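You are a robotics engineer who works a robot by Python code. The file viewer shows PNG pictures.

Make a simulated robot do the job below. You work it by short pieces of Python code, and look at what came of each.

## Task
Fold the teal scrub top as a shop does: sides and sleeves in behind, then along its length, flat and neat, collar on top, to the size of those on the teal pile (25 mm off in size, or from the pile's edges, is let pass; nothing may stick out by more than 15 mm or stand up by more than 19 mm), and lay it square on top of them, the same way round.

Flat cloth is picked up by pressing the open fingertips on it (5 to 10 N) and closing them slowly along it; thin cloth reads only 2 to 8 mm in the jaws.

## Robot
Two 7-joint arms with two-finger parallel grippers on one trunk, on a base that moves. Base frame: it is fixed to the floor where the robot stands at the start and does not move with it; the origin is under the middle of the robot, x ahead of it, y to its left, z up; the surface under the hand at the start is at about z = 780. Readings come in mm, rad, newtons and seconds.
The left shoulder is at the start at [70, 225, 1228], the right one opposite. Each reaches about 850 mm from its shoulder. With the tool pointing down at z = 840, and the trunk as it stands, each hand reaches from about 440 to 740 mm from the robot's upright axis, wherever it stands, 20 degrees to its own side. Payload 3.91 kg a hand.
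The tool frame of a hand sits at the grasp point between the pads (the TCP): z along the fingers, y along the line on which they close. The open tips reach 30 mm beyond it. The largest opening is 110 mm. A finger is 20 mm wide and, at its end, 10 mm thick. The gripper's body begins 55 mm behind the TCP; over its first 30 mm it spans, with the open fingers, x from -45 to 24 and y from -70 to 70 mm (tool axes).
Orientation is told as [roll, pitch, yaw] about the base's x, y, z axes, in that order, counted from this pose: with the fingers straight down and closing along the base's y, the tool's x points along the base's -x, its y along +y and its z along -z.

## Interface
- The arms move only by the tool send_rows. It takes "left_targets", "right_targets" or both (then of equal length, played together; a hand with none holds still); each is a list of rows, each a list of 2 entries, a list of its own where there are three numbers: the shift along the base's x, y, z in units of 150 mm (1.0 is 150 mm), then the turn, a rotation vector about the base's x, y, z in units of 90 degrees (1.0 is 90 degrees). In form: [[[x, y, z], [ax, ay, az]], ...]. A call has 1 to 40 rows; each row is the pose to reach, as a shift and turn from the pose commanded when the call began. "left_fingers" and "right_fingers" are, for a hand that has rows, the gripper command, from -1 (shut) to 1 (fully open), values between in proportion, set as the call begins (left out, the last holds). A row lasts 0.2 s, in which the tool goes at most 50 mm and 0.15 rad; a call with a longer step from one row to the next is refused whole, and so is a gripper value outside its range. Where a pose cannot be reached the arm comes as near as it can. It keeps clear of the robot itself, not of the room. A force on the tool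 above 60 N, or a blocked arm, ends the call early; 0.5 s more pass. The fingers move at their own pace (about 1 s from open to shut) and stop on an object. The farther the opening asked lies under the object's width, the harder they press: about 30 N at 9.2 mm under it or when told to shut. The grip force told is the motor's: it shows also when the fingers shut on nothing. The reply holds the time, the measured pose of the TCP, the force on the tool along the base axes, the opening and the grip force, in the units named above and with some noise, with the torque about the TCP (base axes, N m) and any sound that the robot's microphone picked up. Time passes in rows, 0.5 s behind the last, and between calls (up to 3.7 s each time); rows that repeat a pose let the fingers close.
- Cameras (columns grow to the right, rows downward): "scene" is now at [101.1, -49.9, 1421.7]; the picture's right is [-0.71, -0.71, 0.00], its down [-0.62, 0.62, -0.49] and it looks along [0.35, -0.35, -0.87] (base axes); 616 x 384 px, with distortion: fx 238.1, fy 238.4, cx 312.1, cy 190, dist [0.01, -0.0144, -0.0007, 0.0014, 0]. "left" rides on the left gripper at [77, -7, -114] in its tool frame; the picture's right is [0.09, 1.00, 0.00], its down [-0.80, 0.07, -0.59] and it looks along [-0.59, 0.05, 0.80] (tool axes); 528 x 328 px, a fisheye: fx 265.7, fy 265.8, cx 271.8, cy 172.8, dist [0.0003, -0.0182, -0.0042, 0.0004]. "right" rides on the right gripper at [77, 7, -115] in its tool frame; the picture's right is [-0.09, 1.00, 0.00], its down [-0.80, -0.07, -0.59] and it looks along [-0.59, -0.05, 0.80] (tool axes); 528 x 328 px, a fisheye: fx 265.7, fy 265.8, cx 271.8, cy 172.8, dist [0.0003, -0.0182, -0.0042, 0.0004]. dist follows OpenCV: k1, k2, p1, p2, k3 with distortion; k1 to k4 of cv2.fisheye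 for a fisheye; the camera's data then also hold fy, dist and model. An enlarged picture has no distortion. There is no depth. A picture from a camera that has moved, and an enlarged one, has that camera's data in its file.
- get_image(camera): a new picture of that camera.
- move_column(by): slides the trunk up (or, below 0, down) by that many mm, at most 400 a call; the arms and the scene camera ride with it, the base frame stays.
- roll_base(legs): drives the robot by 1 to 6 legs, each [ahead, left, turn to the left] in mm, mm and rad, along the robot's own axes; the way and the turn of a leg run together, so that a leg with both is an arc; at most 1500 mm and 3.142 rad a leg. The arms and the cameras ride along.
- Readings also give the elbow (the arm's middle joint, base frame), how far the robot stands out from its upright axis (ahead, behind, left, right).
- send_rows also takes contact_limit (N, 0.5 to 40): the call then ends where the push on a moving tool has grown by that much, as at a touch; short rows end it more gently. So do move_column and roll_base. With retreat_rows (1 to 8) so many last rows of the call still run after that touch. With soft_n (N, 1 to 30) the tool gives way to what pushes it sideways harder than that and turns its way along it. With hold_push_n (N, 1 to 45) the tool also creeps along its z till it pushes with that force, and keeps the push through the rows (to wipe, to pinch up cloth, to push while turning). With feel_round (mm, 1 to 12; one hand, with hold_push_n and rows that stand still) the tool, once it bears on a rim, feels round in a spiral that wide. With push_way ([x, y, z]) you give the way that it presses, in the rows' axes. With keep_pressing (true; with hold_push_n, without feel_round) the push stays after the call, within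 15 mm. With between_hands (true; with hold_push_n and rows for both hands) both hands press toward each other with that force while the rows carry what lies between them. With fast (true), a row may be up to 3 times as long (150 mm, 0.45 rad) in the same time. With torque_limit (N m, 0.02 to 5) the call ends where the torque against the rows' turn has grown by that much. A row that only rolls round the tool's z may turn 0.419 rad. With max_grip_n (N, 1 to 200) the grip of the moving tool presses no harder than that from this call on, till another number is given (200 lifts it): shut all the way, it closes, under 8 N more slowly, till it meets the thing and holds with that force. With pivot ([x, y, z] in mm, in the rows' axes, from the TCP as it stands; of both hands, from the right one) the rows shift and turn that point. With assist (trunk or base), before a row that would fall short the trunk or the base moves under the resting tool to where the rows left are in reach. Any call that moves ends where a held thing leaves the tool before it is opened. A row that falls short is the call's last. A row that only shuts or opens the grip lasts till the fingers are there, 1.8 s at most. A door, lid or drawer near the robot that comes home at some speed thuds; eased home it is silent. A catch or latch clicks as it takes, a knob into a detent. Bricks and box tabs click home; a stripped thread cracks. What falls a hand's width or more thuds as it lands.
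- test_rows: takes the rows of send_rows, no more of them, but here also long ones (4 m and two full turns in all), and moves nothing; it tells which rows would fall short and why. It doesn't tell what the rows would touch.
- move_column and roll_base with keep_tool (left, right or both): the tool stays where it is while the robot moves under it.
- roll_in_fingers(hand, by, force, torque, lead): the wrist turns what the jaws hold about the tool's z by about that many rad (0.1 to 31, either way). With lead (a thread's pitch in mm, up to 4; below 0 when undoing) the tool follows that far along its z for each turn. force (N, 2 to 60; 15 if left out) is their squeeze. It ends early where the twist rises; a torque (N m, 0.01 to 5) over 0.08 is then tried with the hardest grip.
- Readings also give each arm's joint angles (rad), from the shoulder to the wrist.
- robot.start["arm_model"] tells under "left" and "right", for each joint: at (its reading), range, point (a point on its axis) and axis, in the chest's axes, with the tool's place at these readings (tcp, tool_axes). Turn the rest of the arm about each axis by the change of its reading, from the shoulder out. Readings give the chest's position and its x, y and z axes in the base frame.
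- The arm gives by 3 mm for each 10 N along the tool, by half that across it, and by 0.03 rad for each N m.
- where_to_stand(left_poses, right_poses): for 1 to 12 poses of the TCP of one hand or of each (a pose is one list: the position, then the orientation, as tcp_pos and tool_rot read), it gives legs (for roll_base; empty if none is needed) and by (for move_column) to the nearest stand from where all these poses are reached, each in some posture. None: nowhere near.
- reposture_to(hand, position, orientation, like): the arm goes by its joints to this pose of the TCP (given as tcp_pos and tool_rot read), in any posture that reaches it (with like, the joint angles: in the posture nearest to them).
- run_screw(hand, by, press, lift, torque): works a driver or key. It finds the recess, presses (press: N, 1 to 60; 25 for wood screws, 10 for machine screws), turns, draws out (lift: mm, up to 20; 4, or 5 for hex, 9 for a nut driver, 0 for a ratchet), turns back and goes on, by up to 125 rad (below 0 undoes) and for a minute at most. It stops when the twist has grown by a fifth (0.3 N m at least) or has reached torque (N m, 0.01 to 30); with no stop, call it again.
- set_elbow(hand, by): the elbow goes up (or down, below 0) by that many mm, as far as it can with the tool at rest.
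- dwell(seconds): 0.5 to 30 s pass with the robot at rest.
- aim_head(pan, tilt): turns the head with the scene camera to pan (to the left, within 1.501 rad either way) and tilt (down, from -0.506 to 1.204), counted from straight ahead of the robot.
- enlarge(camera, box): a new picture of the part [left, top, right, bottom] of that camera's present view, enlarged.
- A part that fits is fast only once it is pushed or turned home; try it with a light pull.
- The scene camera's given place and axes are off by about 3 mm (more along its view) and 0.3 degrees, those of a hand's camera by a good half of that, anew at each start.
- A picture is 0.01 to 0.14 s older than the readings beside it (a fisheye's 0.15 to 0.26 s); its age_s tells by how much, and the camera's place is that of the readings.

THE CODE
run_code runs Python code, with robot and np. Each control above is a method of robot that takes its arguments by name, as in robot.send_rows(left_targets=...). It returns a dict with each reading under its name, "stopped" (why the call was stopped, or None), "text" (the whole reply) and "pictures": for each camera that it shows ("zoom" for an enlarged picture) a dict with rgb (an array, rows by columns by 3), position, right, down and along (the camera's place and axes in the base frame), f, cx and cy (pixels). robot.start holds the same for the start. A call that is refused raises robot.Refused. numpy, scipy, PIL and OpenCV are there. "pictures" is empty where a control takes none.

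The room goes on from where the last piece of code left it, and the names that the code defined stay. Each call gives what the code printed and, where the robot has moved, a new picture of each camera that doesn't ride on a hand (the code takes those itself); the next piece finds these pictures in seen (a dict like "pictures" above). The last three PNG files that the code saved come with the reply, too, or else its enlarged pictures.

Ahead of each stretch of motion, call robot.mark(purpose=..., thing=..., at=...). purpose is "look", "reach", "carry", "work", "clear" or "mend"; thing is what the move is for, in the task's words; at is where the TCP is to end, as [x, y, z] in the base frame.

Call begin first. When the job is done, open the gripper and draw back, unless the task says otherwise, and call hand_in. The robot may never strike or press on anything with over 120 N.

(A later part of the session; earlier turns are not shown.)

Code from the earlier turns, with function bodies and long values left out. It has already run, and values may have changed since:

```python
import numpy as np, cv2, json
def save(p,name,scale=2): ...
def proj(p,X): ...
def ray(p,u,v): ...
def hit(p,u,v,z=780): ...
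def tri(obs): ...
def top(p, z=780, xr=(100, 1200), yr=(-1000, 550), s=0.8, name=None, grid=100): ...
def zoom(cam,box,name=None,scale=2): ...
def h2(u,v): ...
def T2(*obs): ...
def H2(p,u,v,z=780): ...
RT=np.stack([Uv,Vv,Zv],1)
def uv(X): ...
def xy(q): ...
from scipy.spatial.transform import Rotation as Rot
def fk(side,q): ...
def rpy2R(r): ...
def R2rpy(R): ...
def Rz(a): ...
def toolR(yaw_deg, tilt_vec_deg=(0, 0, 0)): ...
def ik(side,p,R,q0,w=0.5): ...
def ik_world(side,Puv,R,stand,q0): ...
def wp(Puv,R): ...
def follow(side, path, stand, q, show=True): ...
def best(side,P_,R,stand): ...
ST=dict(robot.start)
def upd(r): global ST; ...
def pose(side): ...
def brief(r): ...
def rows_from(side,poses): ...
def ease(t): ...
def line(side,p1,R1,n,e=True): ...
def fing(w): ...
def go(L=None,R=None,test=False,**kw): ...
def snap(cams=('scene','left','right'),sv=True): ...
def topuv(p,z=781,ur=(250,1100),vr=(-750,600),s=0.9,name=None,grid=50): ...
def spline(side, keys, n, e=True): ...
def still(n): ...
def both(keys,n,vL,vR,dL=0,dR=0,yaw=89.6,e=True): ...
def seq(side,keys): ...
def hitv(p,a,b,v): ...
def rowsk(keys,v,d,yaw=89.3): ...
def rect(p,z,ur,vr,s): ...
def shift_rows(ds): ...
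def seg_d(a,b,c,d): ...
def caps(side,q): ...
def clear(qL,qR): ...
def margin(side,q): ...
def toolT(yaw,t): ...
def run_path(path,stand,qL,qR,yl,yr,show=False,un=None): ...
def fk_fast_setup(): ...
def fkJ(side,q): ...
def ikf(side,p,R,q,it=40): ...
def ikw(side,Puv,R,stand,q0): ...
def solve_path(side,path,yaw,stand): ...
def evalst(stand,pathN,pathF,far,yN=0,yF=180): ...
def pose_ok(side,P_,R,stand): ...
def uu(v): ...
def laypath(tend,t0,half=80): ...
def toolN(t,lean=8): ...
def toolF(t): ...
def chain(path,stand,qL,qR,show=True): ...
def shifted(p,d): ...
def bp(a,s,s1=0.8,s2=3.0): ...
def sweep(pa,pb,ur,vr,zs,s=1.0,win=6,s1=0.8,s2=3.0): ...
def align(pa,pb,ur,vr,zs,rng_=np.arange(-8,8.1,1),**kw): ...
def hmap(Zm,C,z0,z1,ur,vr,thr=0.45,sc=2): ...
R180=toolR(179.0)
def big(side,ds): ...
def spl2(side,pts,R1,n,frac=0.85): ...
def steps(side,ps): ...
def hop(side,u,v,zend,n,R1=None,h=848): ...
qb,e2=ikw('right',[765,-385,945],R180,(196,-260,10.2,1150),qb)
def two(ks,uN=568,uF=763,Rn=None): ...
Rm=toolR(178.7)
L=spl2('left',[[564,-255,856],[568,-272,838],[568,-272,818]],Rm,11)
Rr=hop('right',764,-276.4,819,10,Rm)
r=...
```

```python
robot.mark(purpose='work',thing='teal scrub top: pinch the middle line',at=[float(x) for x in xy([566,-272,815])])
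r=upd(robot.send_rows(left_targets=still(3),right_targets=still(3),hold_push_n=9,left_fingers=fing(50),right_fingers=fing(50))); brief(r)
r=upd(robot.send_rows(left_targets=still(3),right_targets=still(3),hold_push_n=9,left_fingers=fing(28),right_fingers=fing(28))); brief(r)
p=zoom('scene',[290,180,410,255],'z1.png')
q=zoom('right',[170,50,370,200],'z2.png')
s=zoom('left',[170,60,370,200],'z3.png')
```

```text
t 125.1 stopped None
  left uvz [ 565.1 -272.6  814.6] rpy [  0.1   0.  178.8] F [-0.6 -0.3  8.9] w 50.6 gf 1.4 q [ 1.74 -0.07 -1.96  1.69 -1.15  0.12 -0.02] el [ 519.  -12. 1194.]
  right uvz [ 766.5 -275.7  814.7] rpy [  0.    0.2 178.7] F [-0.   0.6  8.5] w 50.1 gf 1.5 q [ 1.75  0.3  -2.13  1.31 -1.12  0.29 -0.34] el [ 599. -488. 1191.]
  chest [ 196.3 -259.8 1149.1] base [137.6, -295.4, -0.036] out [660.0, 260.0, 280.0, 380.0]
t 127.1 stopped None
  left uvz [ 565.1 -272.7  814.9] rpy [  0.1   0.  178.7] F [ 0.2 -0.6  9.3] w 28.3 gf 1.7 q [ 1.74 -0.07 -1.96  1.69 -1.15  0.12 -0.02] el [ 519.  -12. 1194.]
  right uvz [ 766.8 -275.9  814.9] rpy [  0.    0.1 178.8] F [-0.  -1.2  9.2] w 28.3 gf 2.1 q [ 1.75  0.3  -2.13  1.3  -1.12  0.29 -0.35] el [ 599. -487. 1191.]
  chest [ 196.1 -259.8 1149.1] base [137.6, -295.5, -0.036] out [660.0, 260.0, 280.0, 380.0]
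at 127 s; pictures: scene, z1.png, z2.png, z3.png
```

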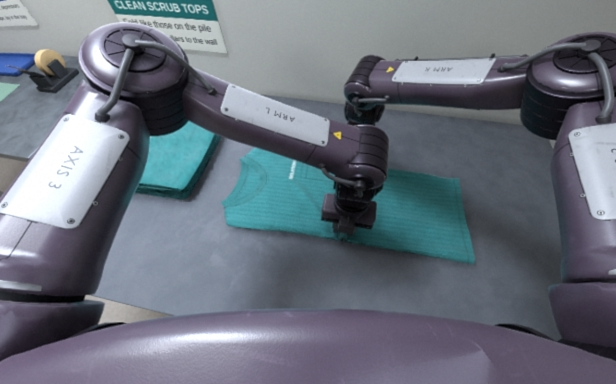

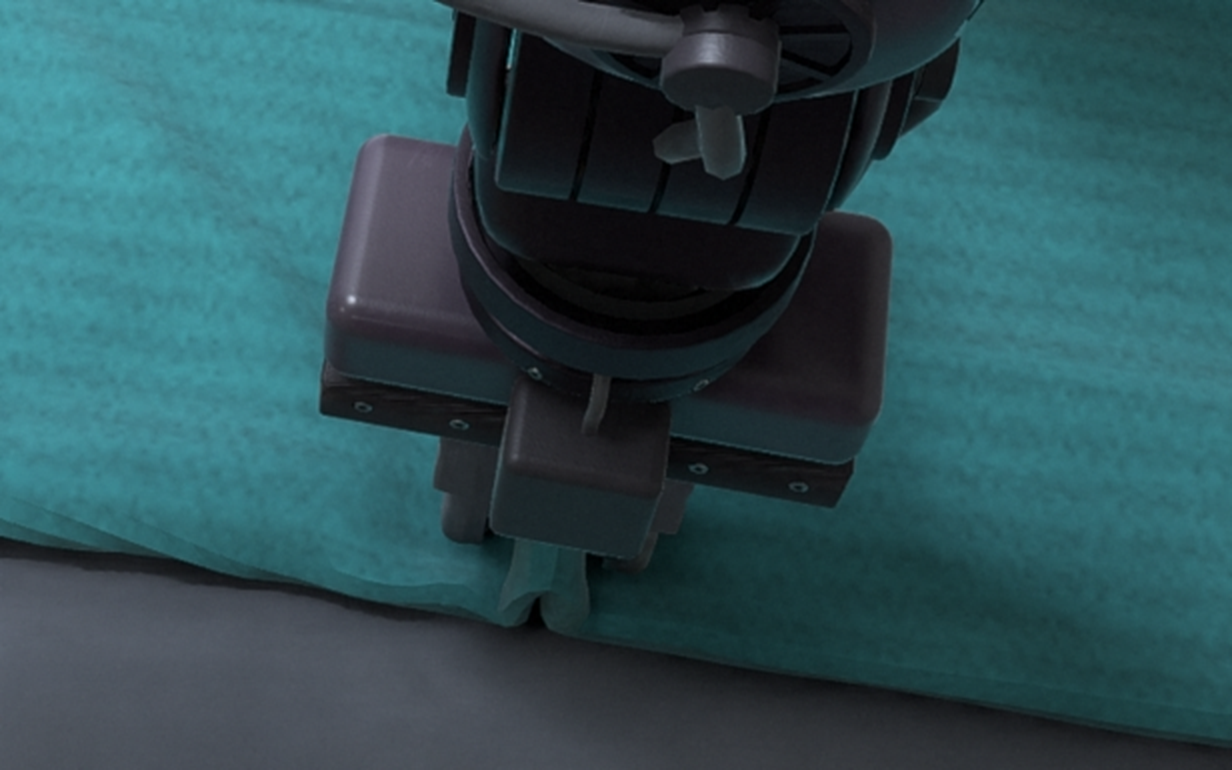

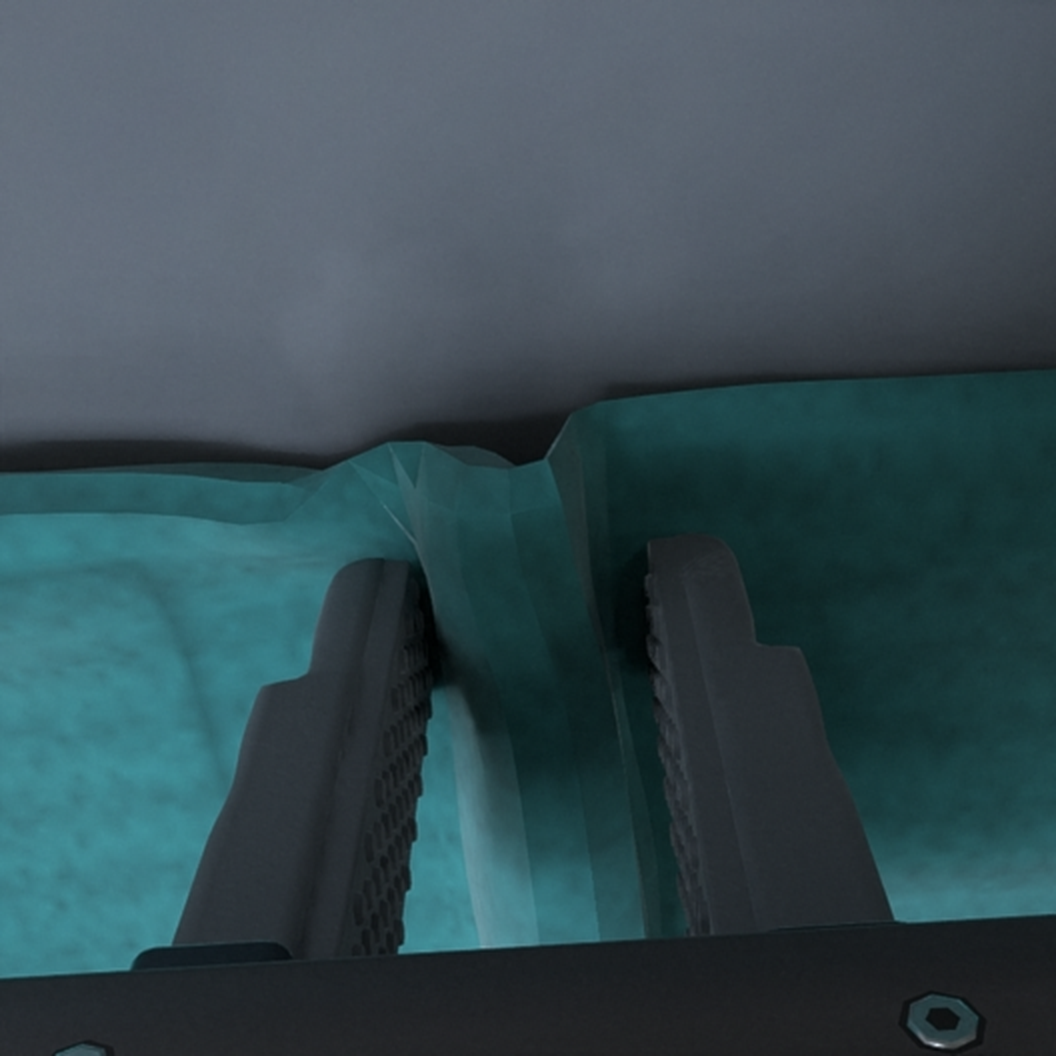

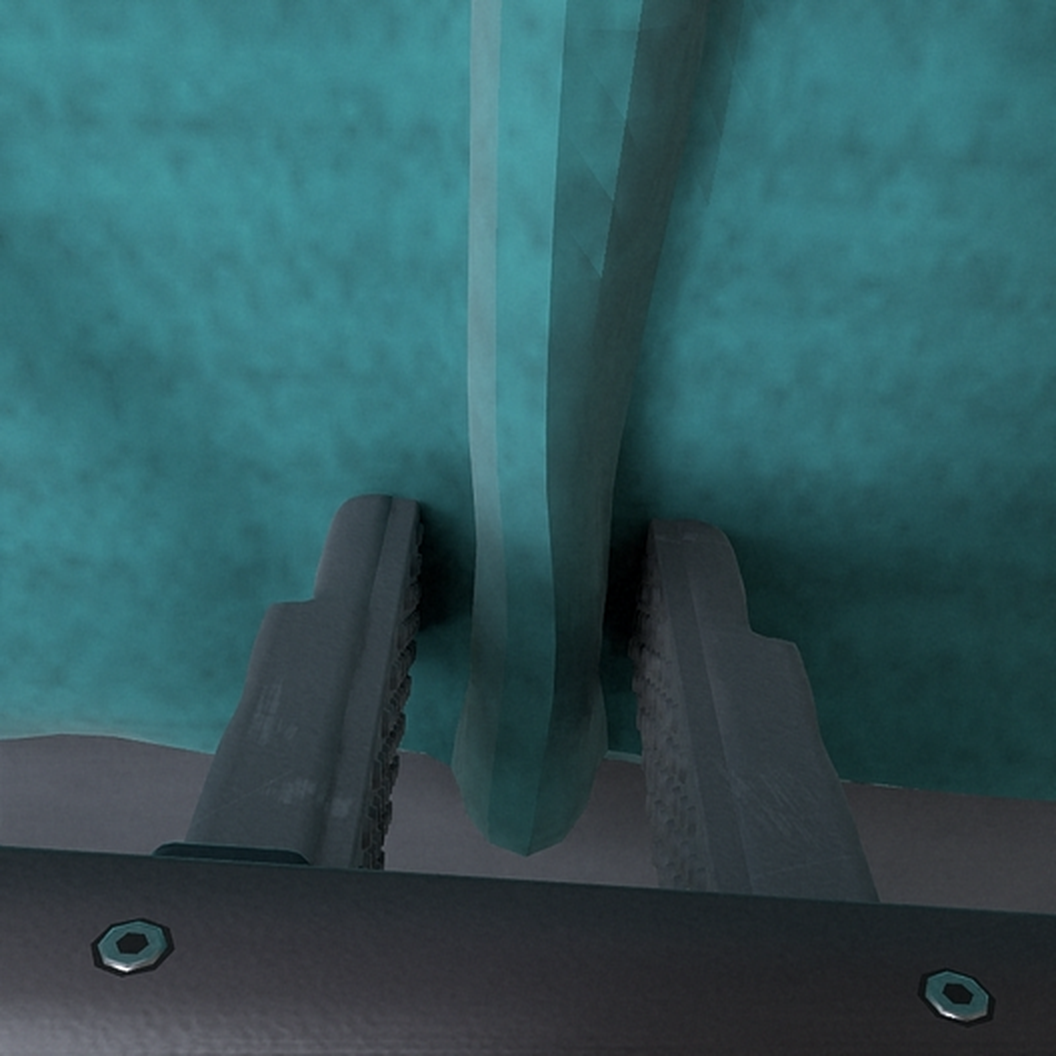

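```python
r=upd(robot.send_rows(left_targets=still(5),right_targets=still(5),hold_push_n=9,left_fingers=-1,right_fingers=-1)); brief(r)
q=zoom('right',[170,50,370,200],'z2.png')
s=zoom('left',[170,60,370,200],'z3.png')
```

```text
t 129.3 stopped None
  left uvz [ 565.3 -272.9  814.9] rpy [  0.3   0.2 178.8] F [-1.5 -0.6  8.5] w 8.6 gf 30.3 q [ 1.74 -0.06 -1.96  1.7  -1.14  0.12 -0.02] el [ 519.  -11. 1194.]
  right uvz [ 767.1 -276.2  815.4] rpy [ -0.1   0.3 178.9] F [ 0.2 -0.3  9.3] w 8.2 gf 18.4 q [ 1.75  0.3  -2.13  1.3  -1.12  0.29 -0.35] el [ 599. -489. 1191.]
  chest [ 196.1 -260.1 1149.1] base [137.6, -295.5, -0.036] out [660.0, 260.0, 280.0, 380.0]
at 130 s; pictures: scene, z2.png, z3.png
```

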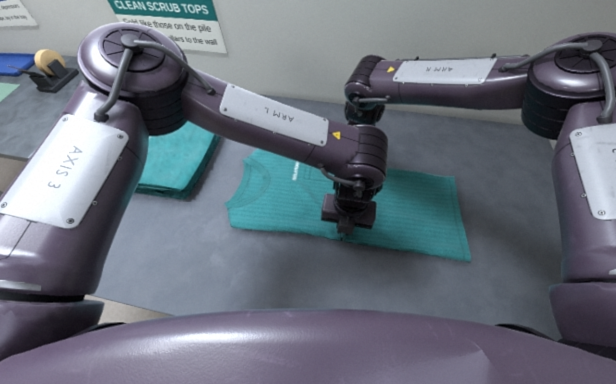

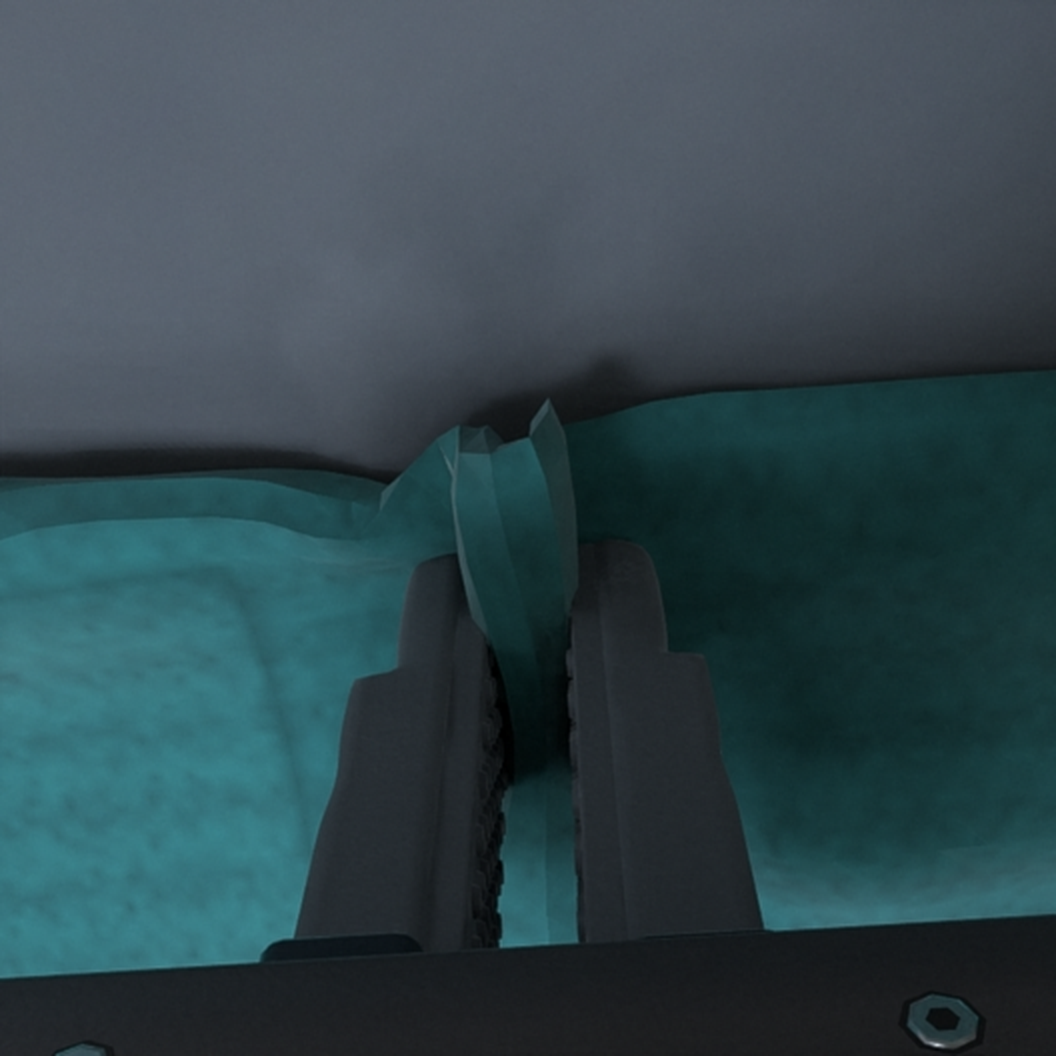

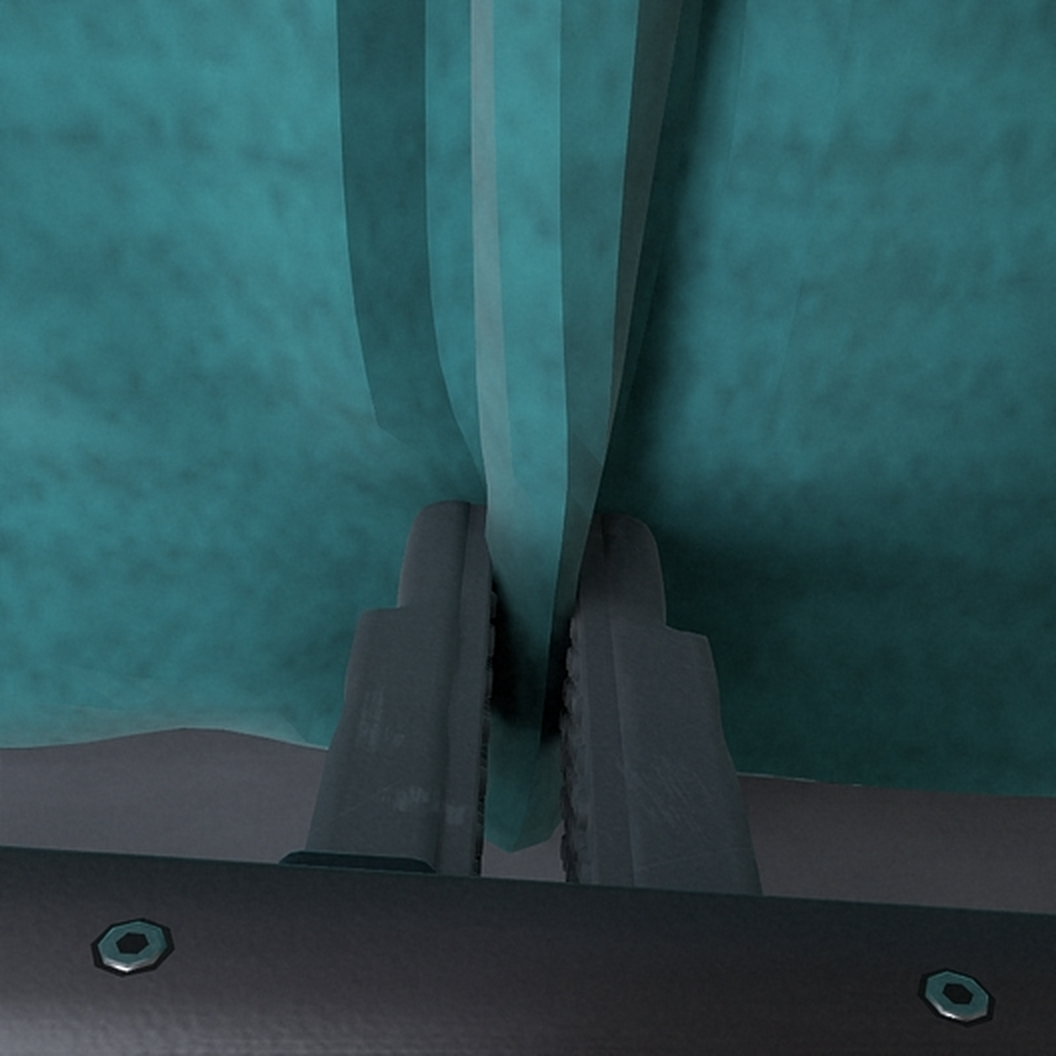

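```python
qLn=np.array(ST['left_joint angles']); qRn=np.array(ST['right_joint angles'])
def chain2(path,stand,qL,qR,show=False):
    w=0; cm=999
    for uc,v,z,t in path:
        qL,eL=ikw('left',[uc-101,v,z],toolT(180,t),stand,qL); qR,eR=ikw('right',[uc+101,v,z],toolT(180,t),stand,qR); w=max(w,eL,eR)
        if show: print('  ',(round(uc),v,z,t),'L %.0f R %.0f clr %.0f'%(eL,eR,clear(qL,qR)),qL,qR)
        elif w>25: break
    return qL,qR,w
print('peel from here')
chain2([(666,-274,815,0),(666,-200,885,0),(666,-130,950,5),(666,-60,1015,15),(666,0,1070,25),(666,60,1130,35)],(196,-260,10.2,1150),qLn,qRn,True)
res=[]
for hd in (10,20,30):
  for su in (240,265,290,310):
    for sv in (-40,0,40,80,120,160):
      for cz in (1200,1260,1320,1380):
        w=chain2([(uu(v),v,z,t) for v,z,t in ((440,1200,35),(440,1125,35),(340,1030,33),(240,935,30),(165,872,27),(135,872,20))],(su,sv,hd,cz),qLn,qRn)[2]
        res.append((round(w),hd,su,sv,cz))
for hd in (10,20,30): print(sorted([a for a in res if a[1]==hd])[:14])
```

```text
peel from here
   (666, -274, 815, 0) L 0 R 0 clr 56 [ 1.74 -0.08 -1.97  1.67 -1.15  0.13 -0.01] [ 1.74  0.28 -2.14  1.27 -1.11  0.31 -0.38]
   (666, -200, 885, 0) L 0 R 0 clr 55 [ 1.89  0.19 -1.9   1.9  -1.22  0.22 -0.05] [ 1.83  0.08 -2.08  1.12 -1.24  0.44 -0.35]
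   (666, -130, 950, 5) L 0 R 0 clr 48 [ 2.06  0.36 -1.87  2.   -1.36  0.35 -0.15] [ 1.89 -0.08 -2.03  0.91 -1.29  0.59 -0.37]
   (666, -60, 1015, 15) L 0 R 0 clr 36 [ 2.39  0.37 -2.06  2.03 -1.39  0.56 -0.3 ] [ 1.94 -0.21 -1.99  0.7  -1.25  0.73 -0.37]
   (666, 0, 1070, 25) L 0 R 0 clr 22 [ 2.67  0.28 -2.29  2.02 -1.39  0.69 -0.49] [ 1.99 -0.33 -2.03  0.51 -1.1   0.91 -0.26]
   (666, 60, 1130, 35) L 5 R 0 clr 37 [ 2.88  0.17 -2.5   1.99 -1.4   0.72 -0.7 ] [ 2.1  -0.33 -2.32  0.6  -0.24  1.08  0.53]
[(1, 10, 310, 80, 1380), (2, 10, 310, 80, 1320), (4, 10, 290, 80, 1320), (7, 10, 290, 80, 1380), (7, 10, 290, 120, 1260), (8, 10, 265, 120, 1260), (8, 10, 290, 120, 1380), (8, 10, 310, 120, 1380), (9, 10, 240, 120, 1260), (9, 10, 265, 120, 1320), (9, 10, 290, 120, 1320), (9, 10, 310, 120, 1260), (9, 10, 310, 120, 1320), (10, 10, 265, 120, 1380)]
[(0, 20, 265, 40, 1260), (0, 20, 265, 40, 1380), (0, 20, 290, 40, 1260), (0, 20, 290, 40, 1320), (0, 20, 290, 40, 1380), (0, 20, 310, 40, 1260), (0, 20, 310, 40, 1320), (0, 20, 310, 40, 1380), (1, 20, 265, 40, 1320), (2, 20, 240, 40, 1260), (3, 20, 240, 40, 1320), (4, 20, 240, 40, 1380), (8, 20, 265, 40, 1200), (9, 20, 240, 40, 1200)]
[(0, 30, 265, -40, 1320), (0, 30, 290, -40, 1260), (0, 30, 290, -40, 1320), (0, 30, 290, -40, 1380), (0, 30, 310, -40, 1200), (0, 30, 310, -40, 1260), (0, 30, 310, -40, 1320), (0, 30, 310, -40, 1380), (0, 30, 310, 0, 1200), (0, 30, 310, 0, 1380), (2, 30, 290, 0, 1200), (2, 30, 290, 0, 1380), (3, 30, 265, -40, 1260), (3, 30, 290, -40, 1200)]
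at 130 s; pictures: none, as the robot has not moved
```

```python
robot.mark(purpose='work',thing='teal scrub top: fold along its length, hem half behind',at=[float(x) for x in xy([565,-60,1215])])
def pair(keys,n,half=101.4,e=True):
    # keys: (u centre, v centre, z, tilt, yaw offset)
    out=[]
    for sg,side in ((-1,'left'),(1,'right')):
        ks=[]
        for uc,v,z,t,a in keys:
            Ra=Rz(np.radians(a)); ks.append((np.array([uc,v,z])+Ra@np.array([sg*half,0,0]),RT@Ra@RT.T@toolT(180,t)))
        out.append(ks)
    # common timing from the centre path
    from scipy.interpolate import PchipInterpolator
    from scipy.spatial.transform import Slerp
    pl,Rl=pose('left'); pr,Rr_=pose('right')
    cen=np.array([(uv(pl)+uv(pr))/2]+[k[:3] for k in keys],float)
    d=np.r_[0,np.cumsum(np.maximum(np.linalg.norm(np.diff(cen,axis=0),axis=1),1e-3))]; d/=d[-1]
    ts=np.arange(1,n+1)/n; ts=np.clip(ease(ts) if e else ts,0,1); res=[]
    fc=PchipInterpolator(d,cen)
    for ks,p0,Ra in zip(out,(pl,pr),(Rl,Rr_)):
        off=np.array([uv(p0)]+[k[0] for k in ks])-cen; sl=Slerp(d,Rot.from_matrix(np.array([Ra]+[k[1] for k in ks])))
        res.append([(xy(fc(t)+np.array([np.interp(t,d,off[:,i]) for i in range(3)])),sl(t).as_matrix()) for t in ts])
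    return res
L,Rr=pair([(666.3,-262,838,0,-1),(668,-165,918,5,-1),(671,-62,1003,13,-1)],18)
print(steps('left',L),steps('right',Rr))
r=go(L,Rr,test=True)
if 'every row' in r['text']:
    r=go(L,Rr)
    Pb=snap(('left','right'))
    p=zoom('scene',[170,110,450,285],'z1.png')
```

```text
[24.17  0.02] [24.17  0.02]
every row is in reach
t 134.3 stopped None
  left uvz [569.2 -60.2 998.8] rpy [-13.   -0.4 179.1] F [-0.3 -0.9 -0.4] w 8.5 gf 30.1 q [ 2.44  0.36 -2.15  2.06 -1.26  0.57 -0.27] el [ 395.   97. 1361.]
  right uvz [772.1 -64.3 999.3] rpy [-12.7  -0.4 179.2] F [-0.6  1.3  0.2] w 7.9 gf 17.5 q [ 1.96 -0.23 -2.08  0.72 -1.21  0.78 -0.31] el [ 552. -336. 1250.]
  chest [ 197.6 -258.2 1148.7] base [137.6, -295.4, -0.036] out [700.0, 260.0, 390.0, 290.0]
at 135 s; pictures: scene, left.png, right.png, z1.png
```

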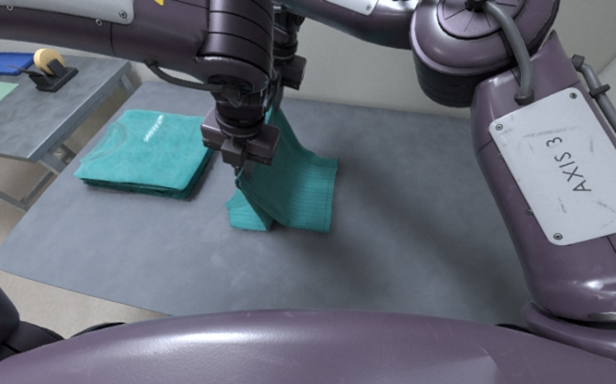

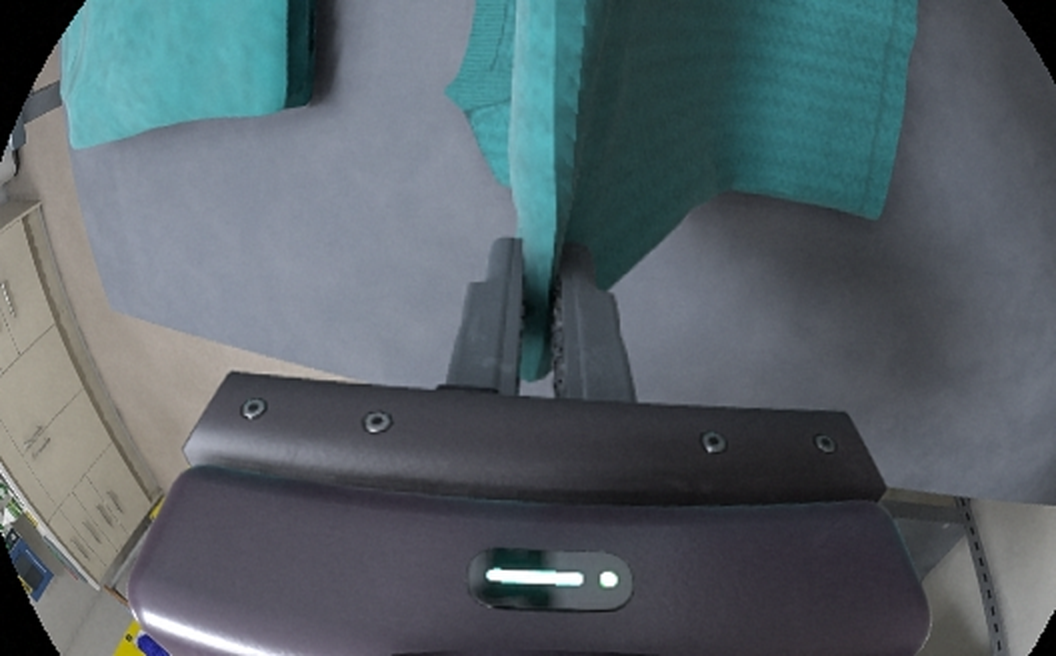

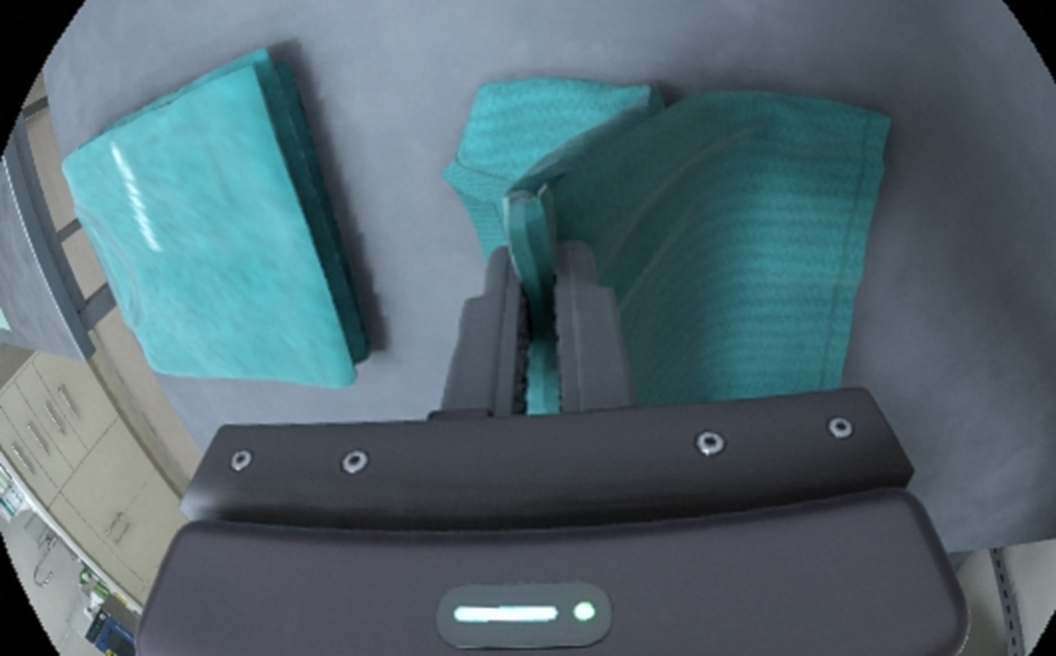

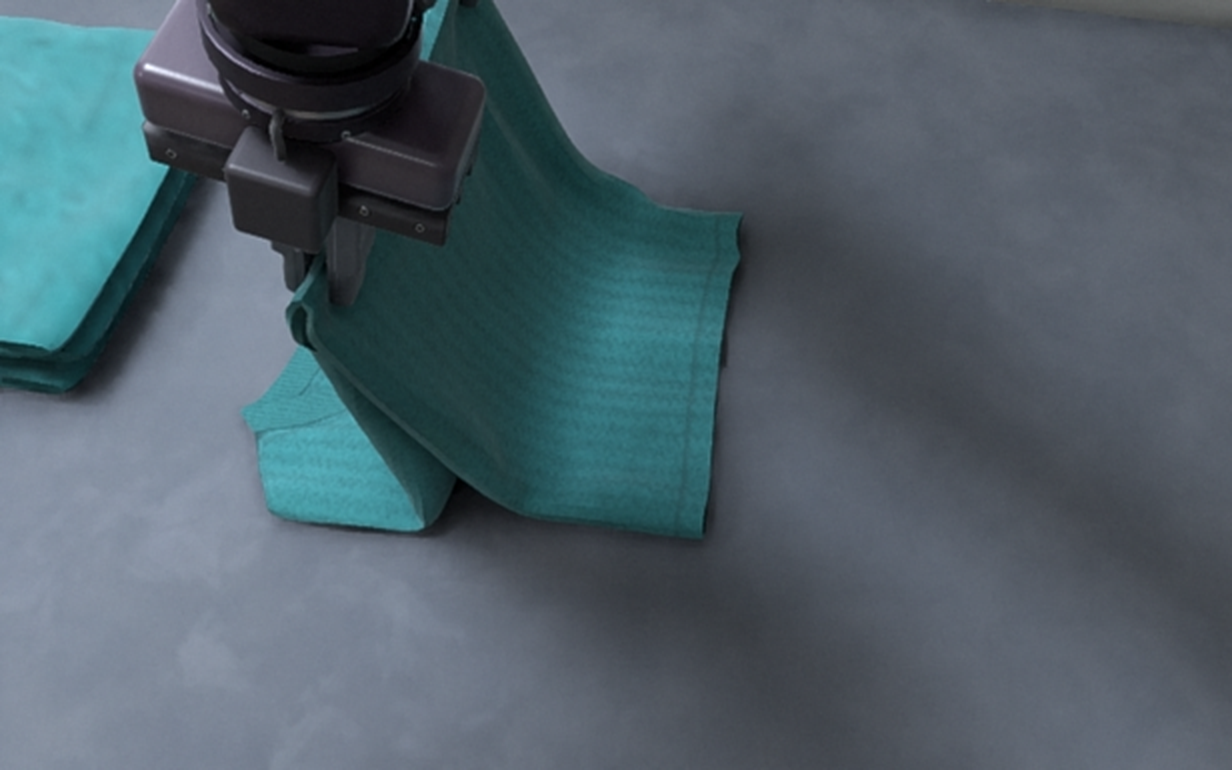

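```python
print({k:v for k,v in ST.items() if k not in ('text','pictures')})
snap(['scene','left','right'])
```

```text
{'stopped': None, 'clock': 134.3, 'left_tcp_pos': [542.7, -182.0, 998.8], 'left_tool_rot': [-0.227, -0.007, 2.908], 'left_contact_force': [-0.5, -0.8, -0.4], 'left_wrist_torque': [0.03, -0.24, 0.04], 'left_grip_width': 8.5, 'left_finger_force': 30.1, 'left_joint angles': [2.442, 0.361, -2.147, 2.061, -1.264, 0.567, -0.274], 'left_elbow': [407.0, 9.0, 1361.0], 'right_tcp_pos': [739.9, -229.9, 999.3], 'right_tool_rot': [-0.222, -0.007, 2.909], 'right_contact_force': [-0.3, 1.4, 0.2], 'right_wrist_torque': [-0.32, 0.19, -0.03], 'right_grip_width': 7.9, 'right_finger_force': 17.5, 'right_joint angles': [1.962, -0.232, -2.077, 0.721, -1.206, 0.784, -0.307], 'right_elbow': [466.0, -447.0, 1250.0], 'trunk travel left (down, up)': [-645.0, 295.0], 'robot x, y, heading': [137.6, -295.4, -0.036], 'stands out': [700.0, 260.0, 390.0, 290.0], 'chest position': [137.0, -294.8, 1148.7], 'chest axes': [[0.9992, -0.0393, -0.0046], [0.0393, 0.9992, -0.0006], [0.0046, 0.0004, 1.0]], 'head pan, tilt': [-0.002, 0.998], 'arm_model': {'left': {'at': [2.6625, -0.07837, -2.22337, 1.92178, -0.48241, 0.79587, -2.62358], 'range': [[-1.15192, 2.96706], [-0.40143, 2.56563], [-2.56563, 2.56563], [0.03491, 2.51327], [-1.46608, 1.46608], [-2.00713, 2.00713], [-3.00197, 3.00197]], 'point': [[66.3, 157.7, 0.0], [66.3, 227.7, -0.1], [107.4, 220.9, 79.7], [213.5, 189.0, 259.1], [317.7, -22.6, 97.9], [364.5, -49.3, 45.7], [364.7, -49.4, -9.3]], 'axis': [[0.0, -1.0, 0.0022], [-0.8888, 0.001, 0.4582], [-0.4568, 0.0763, -0.8863], [0.7279, 0.6047, -0.3232], [-0.6048, 0.3442, -0.7181], [0.495, 0.8689, -0.0004], [-0.0044, 0.0029, 1.0]], 'slides': [False, False, False, False, False, False, False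], 'tcp': [365.3, -49.8, -144.3], 'tool_axes': [[-1.0, -0.0002, -0.0044], [-0.0002, 1.0, -0.0029], [0.0044, -0.0029, -1.0]]}, 'right': {'at': [-0.04468, 2.2808, -0.06528, 1.82911, -1.23936, 0.64891, 1.93505], 'range': [[-1.15192, 2.96706], [-0.40143, 2.56563], [-2.56563, 2.56563], [0.03491, 2.51327], [-1.46608, 1.46608], [-2.00713, 2.00713], [-3.00197, 3.00197]], 'point': [[66.3, -152.3, 0.7], [66.3, -222.3, 0.9], [68.7, -290.4, 59.7], [94.3, -450.2, 195.0], [372.1, -421.7, 134.5], [388.5, -464.3, 75.0], [388.8, -464.4, 20.0]], 'axis': [[0.0, -1.0, 0.0022], [-0.9991, 0.0001, 0.0417], [0.0272, -0.7569, 0.653], [0.0968, 0.6522, 0.7519], [0.2804, -0.7427, 0.6081], [0.9345, 0.356, 0.0039], [0.0053, -0.003, -1.0]], 'slides': [False, False, False, False, False, False, False], 'tcp': [389.5, -464.8, -115.0], 'tool_axes': [[-1.0, 0.0003, -0.0053], [0.0003, 1.0, -0.003], [0.0053, -0.003, -1.0]]}}, "left joints allow a turn about the tool's z of": [2.793, -3.316], "right joints allow a turn about the tool's z of": [3.491, -3.316], 'left_mean force': [-1.51, -0.32, 8.68], 'right_mean force': [0.1, -0.34, 9.14]}
at 135 s; pictures: scene.png, left.png, right.png
```

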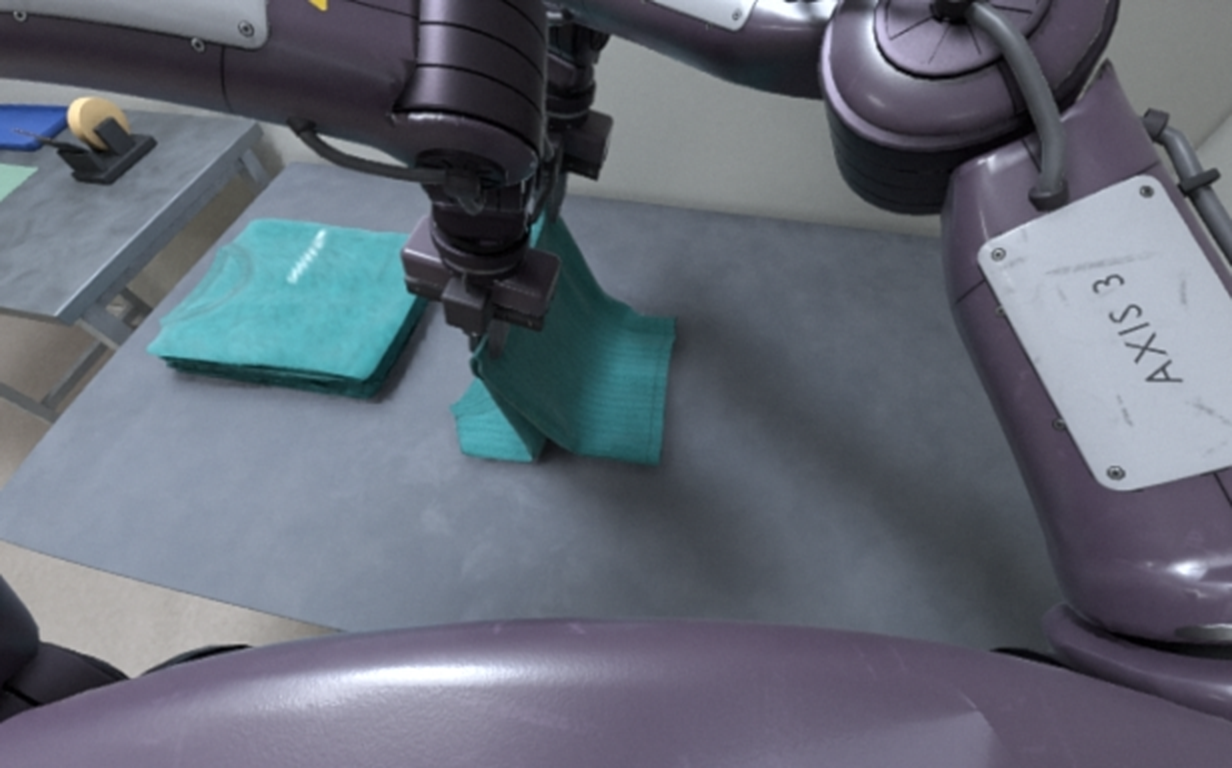

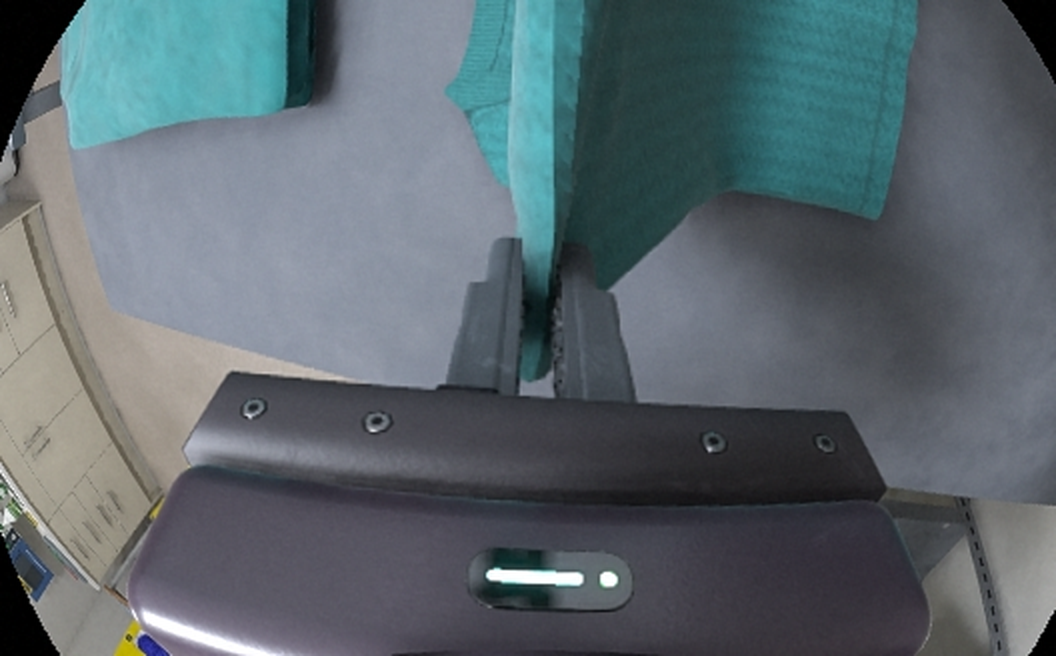

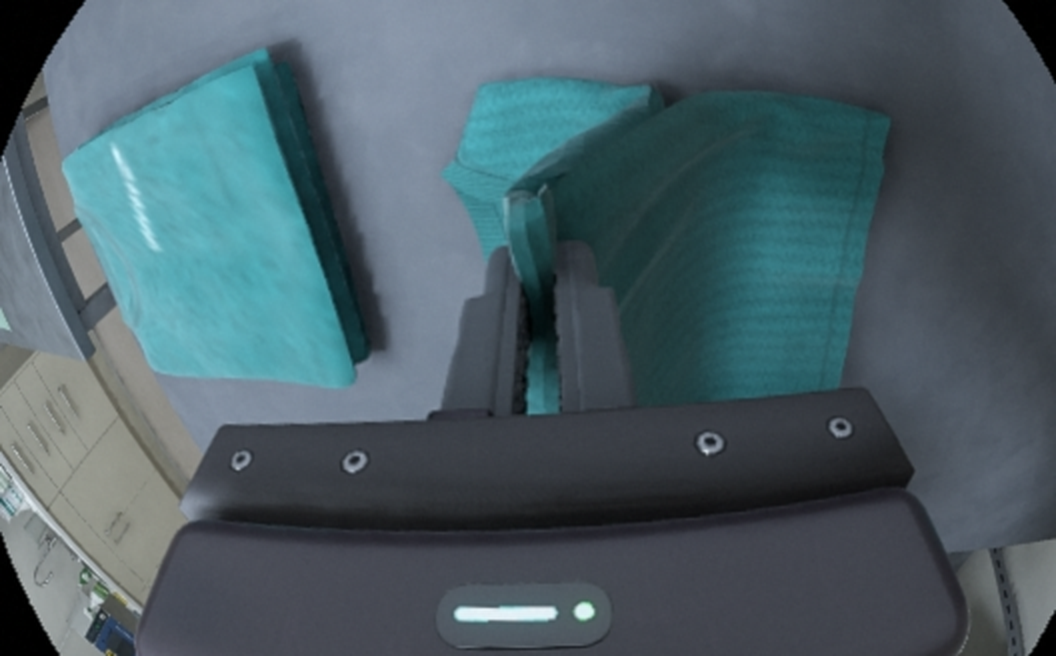

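```python
robot.mark(purpose="carry",thing="teal scrub top",at=list(map(float,xy([670,-62,1214]))))
r=upd(robot.move_column(by=215)); brief(r)
P=snap(['scene','left','right'])
```

```text
t 137.8 stopped None
  left uvz [ 569.9  -59.7 1212.8] rpy [-12.9  -0.4 179.1] F [-0.9 -0.2 -2.6] w 8.5 gf 29.9 q [ 2.44  0.36 -2.15  2.06 -1.26  0.56 -0.27] el [ 395.   97. 1576.]
  right uvz [ 773.2  -63.1 1213.7] rpy [-12.6  -0.4 179.2] F [-0.7  1.4 -0.4] w 7.9 gf 17.8 q [ 1.96 -0.23 -2.08  0.72 -1.2   0.78 -0.3 ] el [ 552. -336. 1465.]
  chest [ 198.9 -257.3 1363.9] base [137.6, -295.5, -0.036] out [700.0, 260.0, 390.0, 290.0]
at 138 s; pictures: scene, scene.png, left.png, right.png
```

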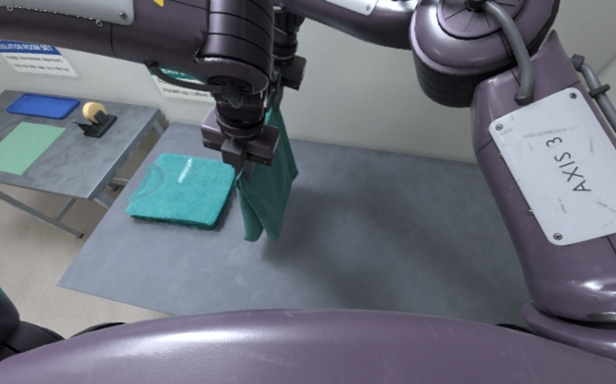

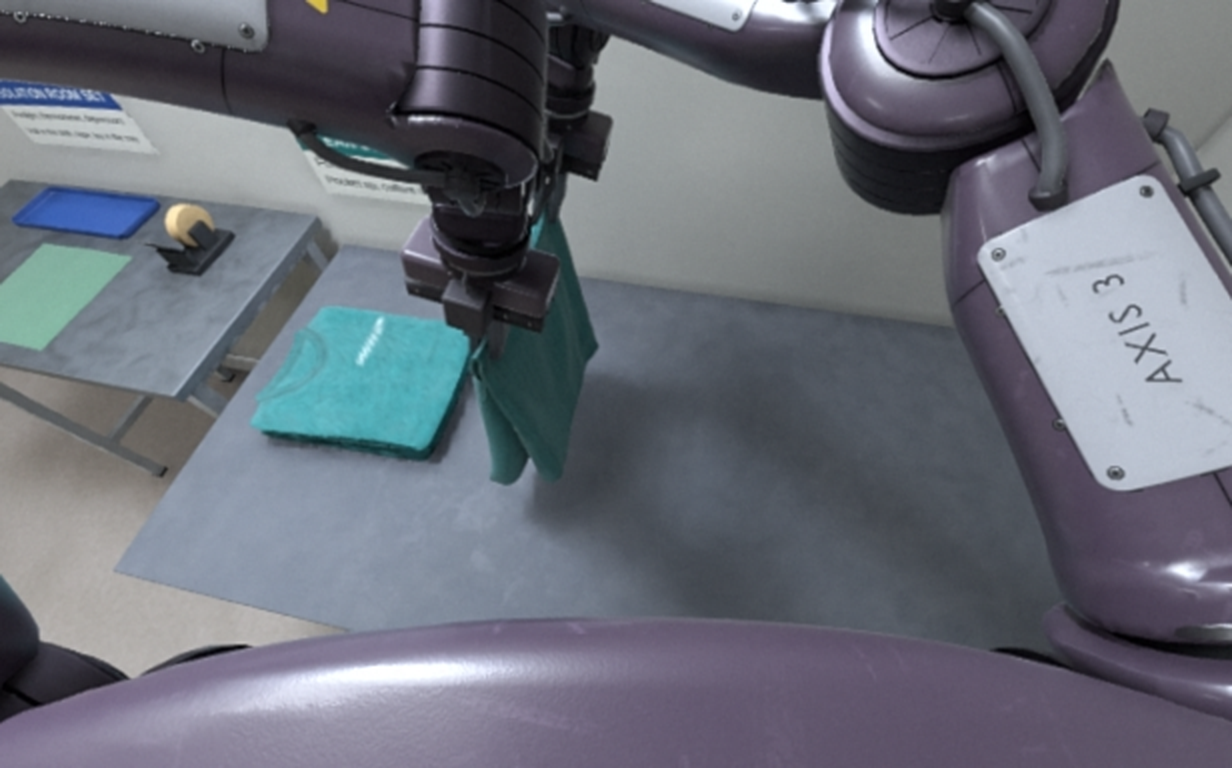

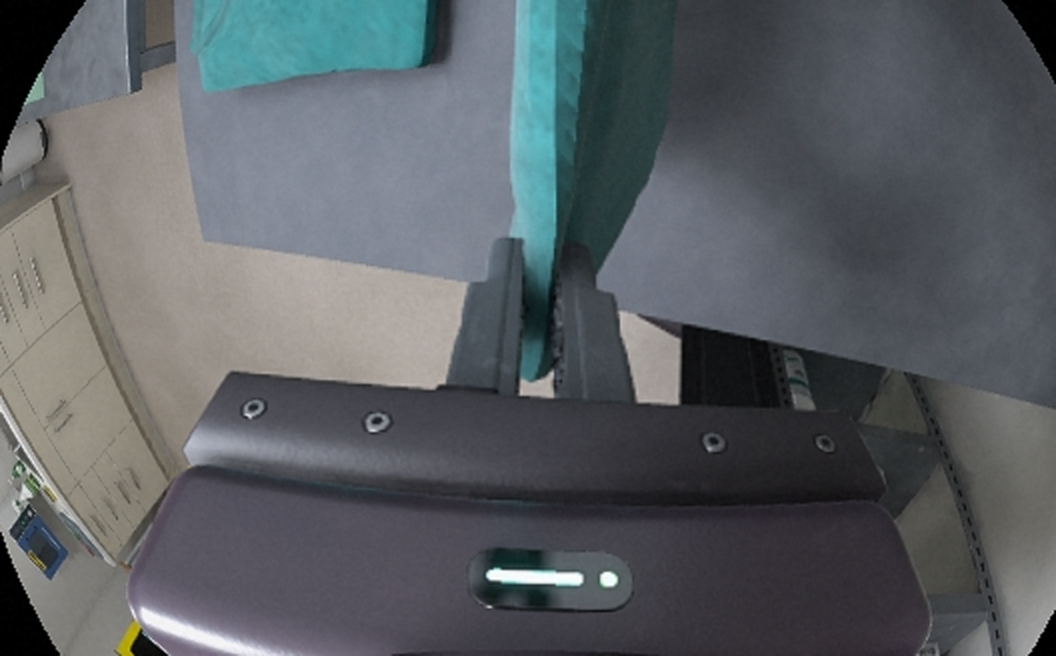

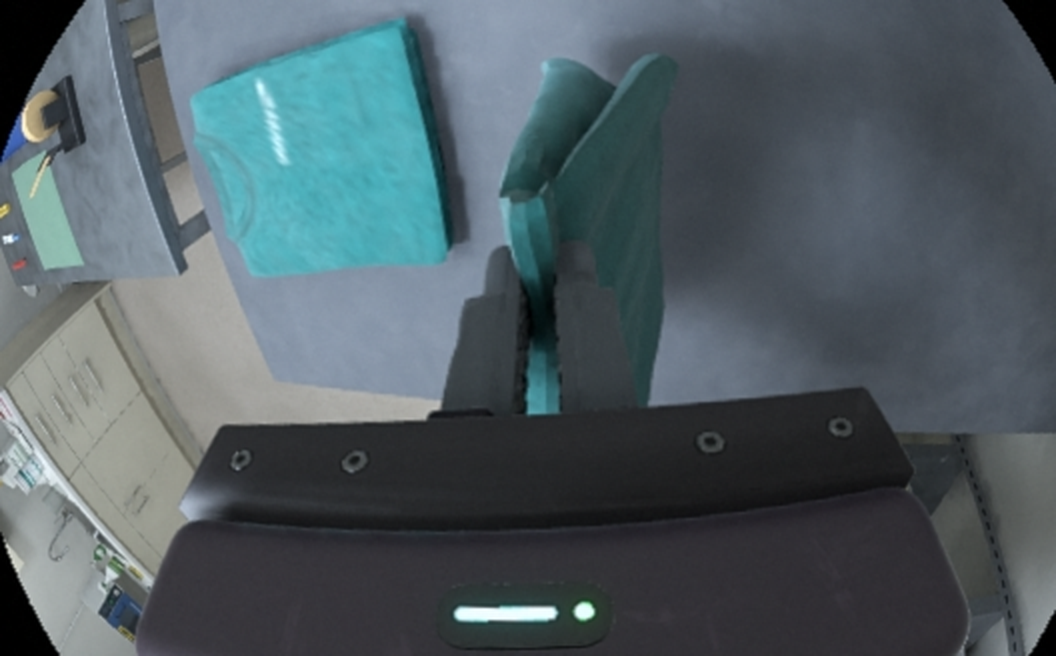

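```python
zs=zoom('scene',[200,90,340,260],'zs.png',1)
zr=zoom('right',[210,10,370,130],'zr.png',1)
zl=zoom('left',[230,0,380,160],'zl.png',1)
print(zs['rgb'].shape,zr['rgb'].shape)
```

```text
(385, 616, 3) (528, 528, 3)
at 138 s; pictures: zs.png, zr.png, zl.png
```

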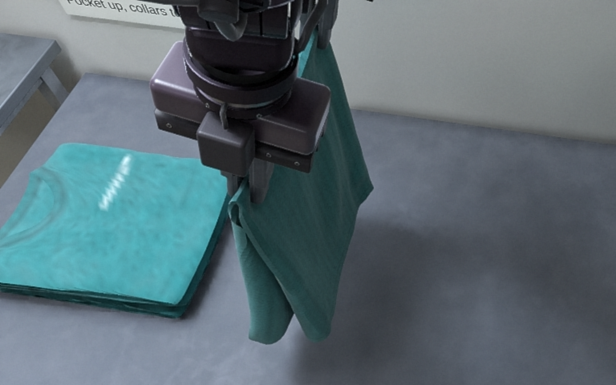

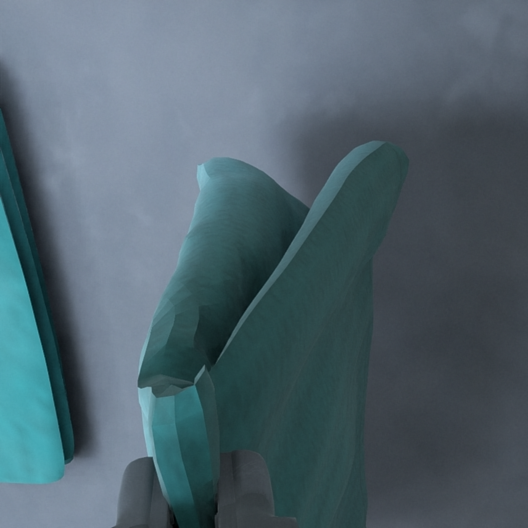

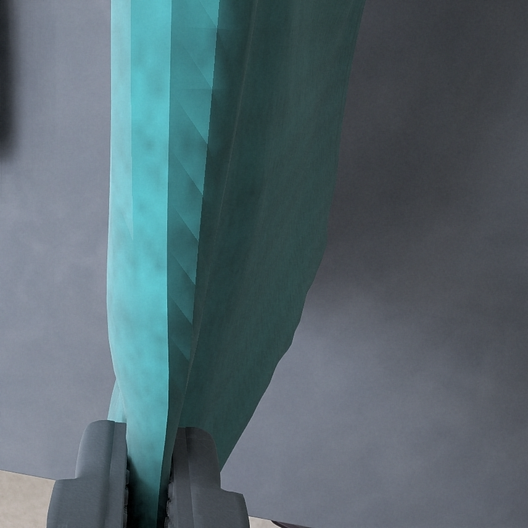

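```python
X,e=tri([(zs,372,189),(zr,400,150)]); print('far hem',uv(X).round(),e)
def hitu(p,a,b,u):
    o,d=ray(p,a,b); o=uv(o); d=uv(d); return o+d*(u-o[0])/d[0]
for nm,(a,b) in dict(hem=(318,339),sh=(268,344)).items():
    for u in (535,545,555): print(nm,hitu(zs,a,b,u).round())
for nm,(a,b) in dict(hem=(385,142),sh=(210,160)).items():
    for u in (790,800,810,820): print('far',nm,hitu(zr,a,b,u).round())
bx,by,bh=ST['robot x, y, heading']; print(uv([bx,by,0]),np.degrees(bh)+12.5)
```

```text
far hem [802. -98. 883.] [1.807930968970824, 1.8079309689708394]
hem [535. -91. 926.]
hem [545. -84. 897.]
hem [555. -77. 868.]
sh [535. -15. 872.]
sh [545.  -5. 841.]
sh [555.   5. 809.]
far hem [790. -86. 735.]
far hem [800. -88. 832.]
far hem [810. -90. 930.]
far hem [ 820.  -91. 1027.]
far sh [790.  33. 743.]
far sh [800.  12. 839.]
far sh [810. -10. 936.]
far sh [ 820.  -31. 1032.]
[ 198.3  -258.71    0.  ] 10.437351937529037
at 138 s; pictures: none, as the robot has not moved
```

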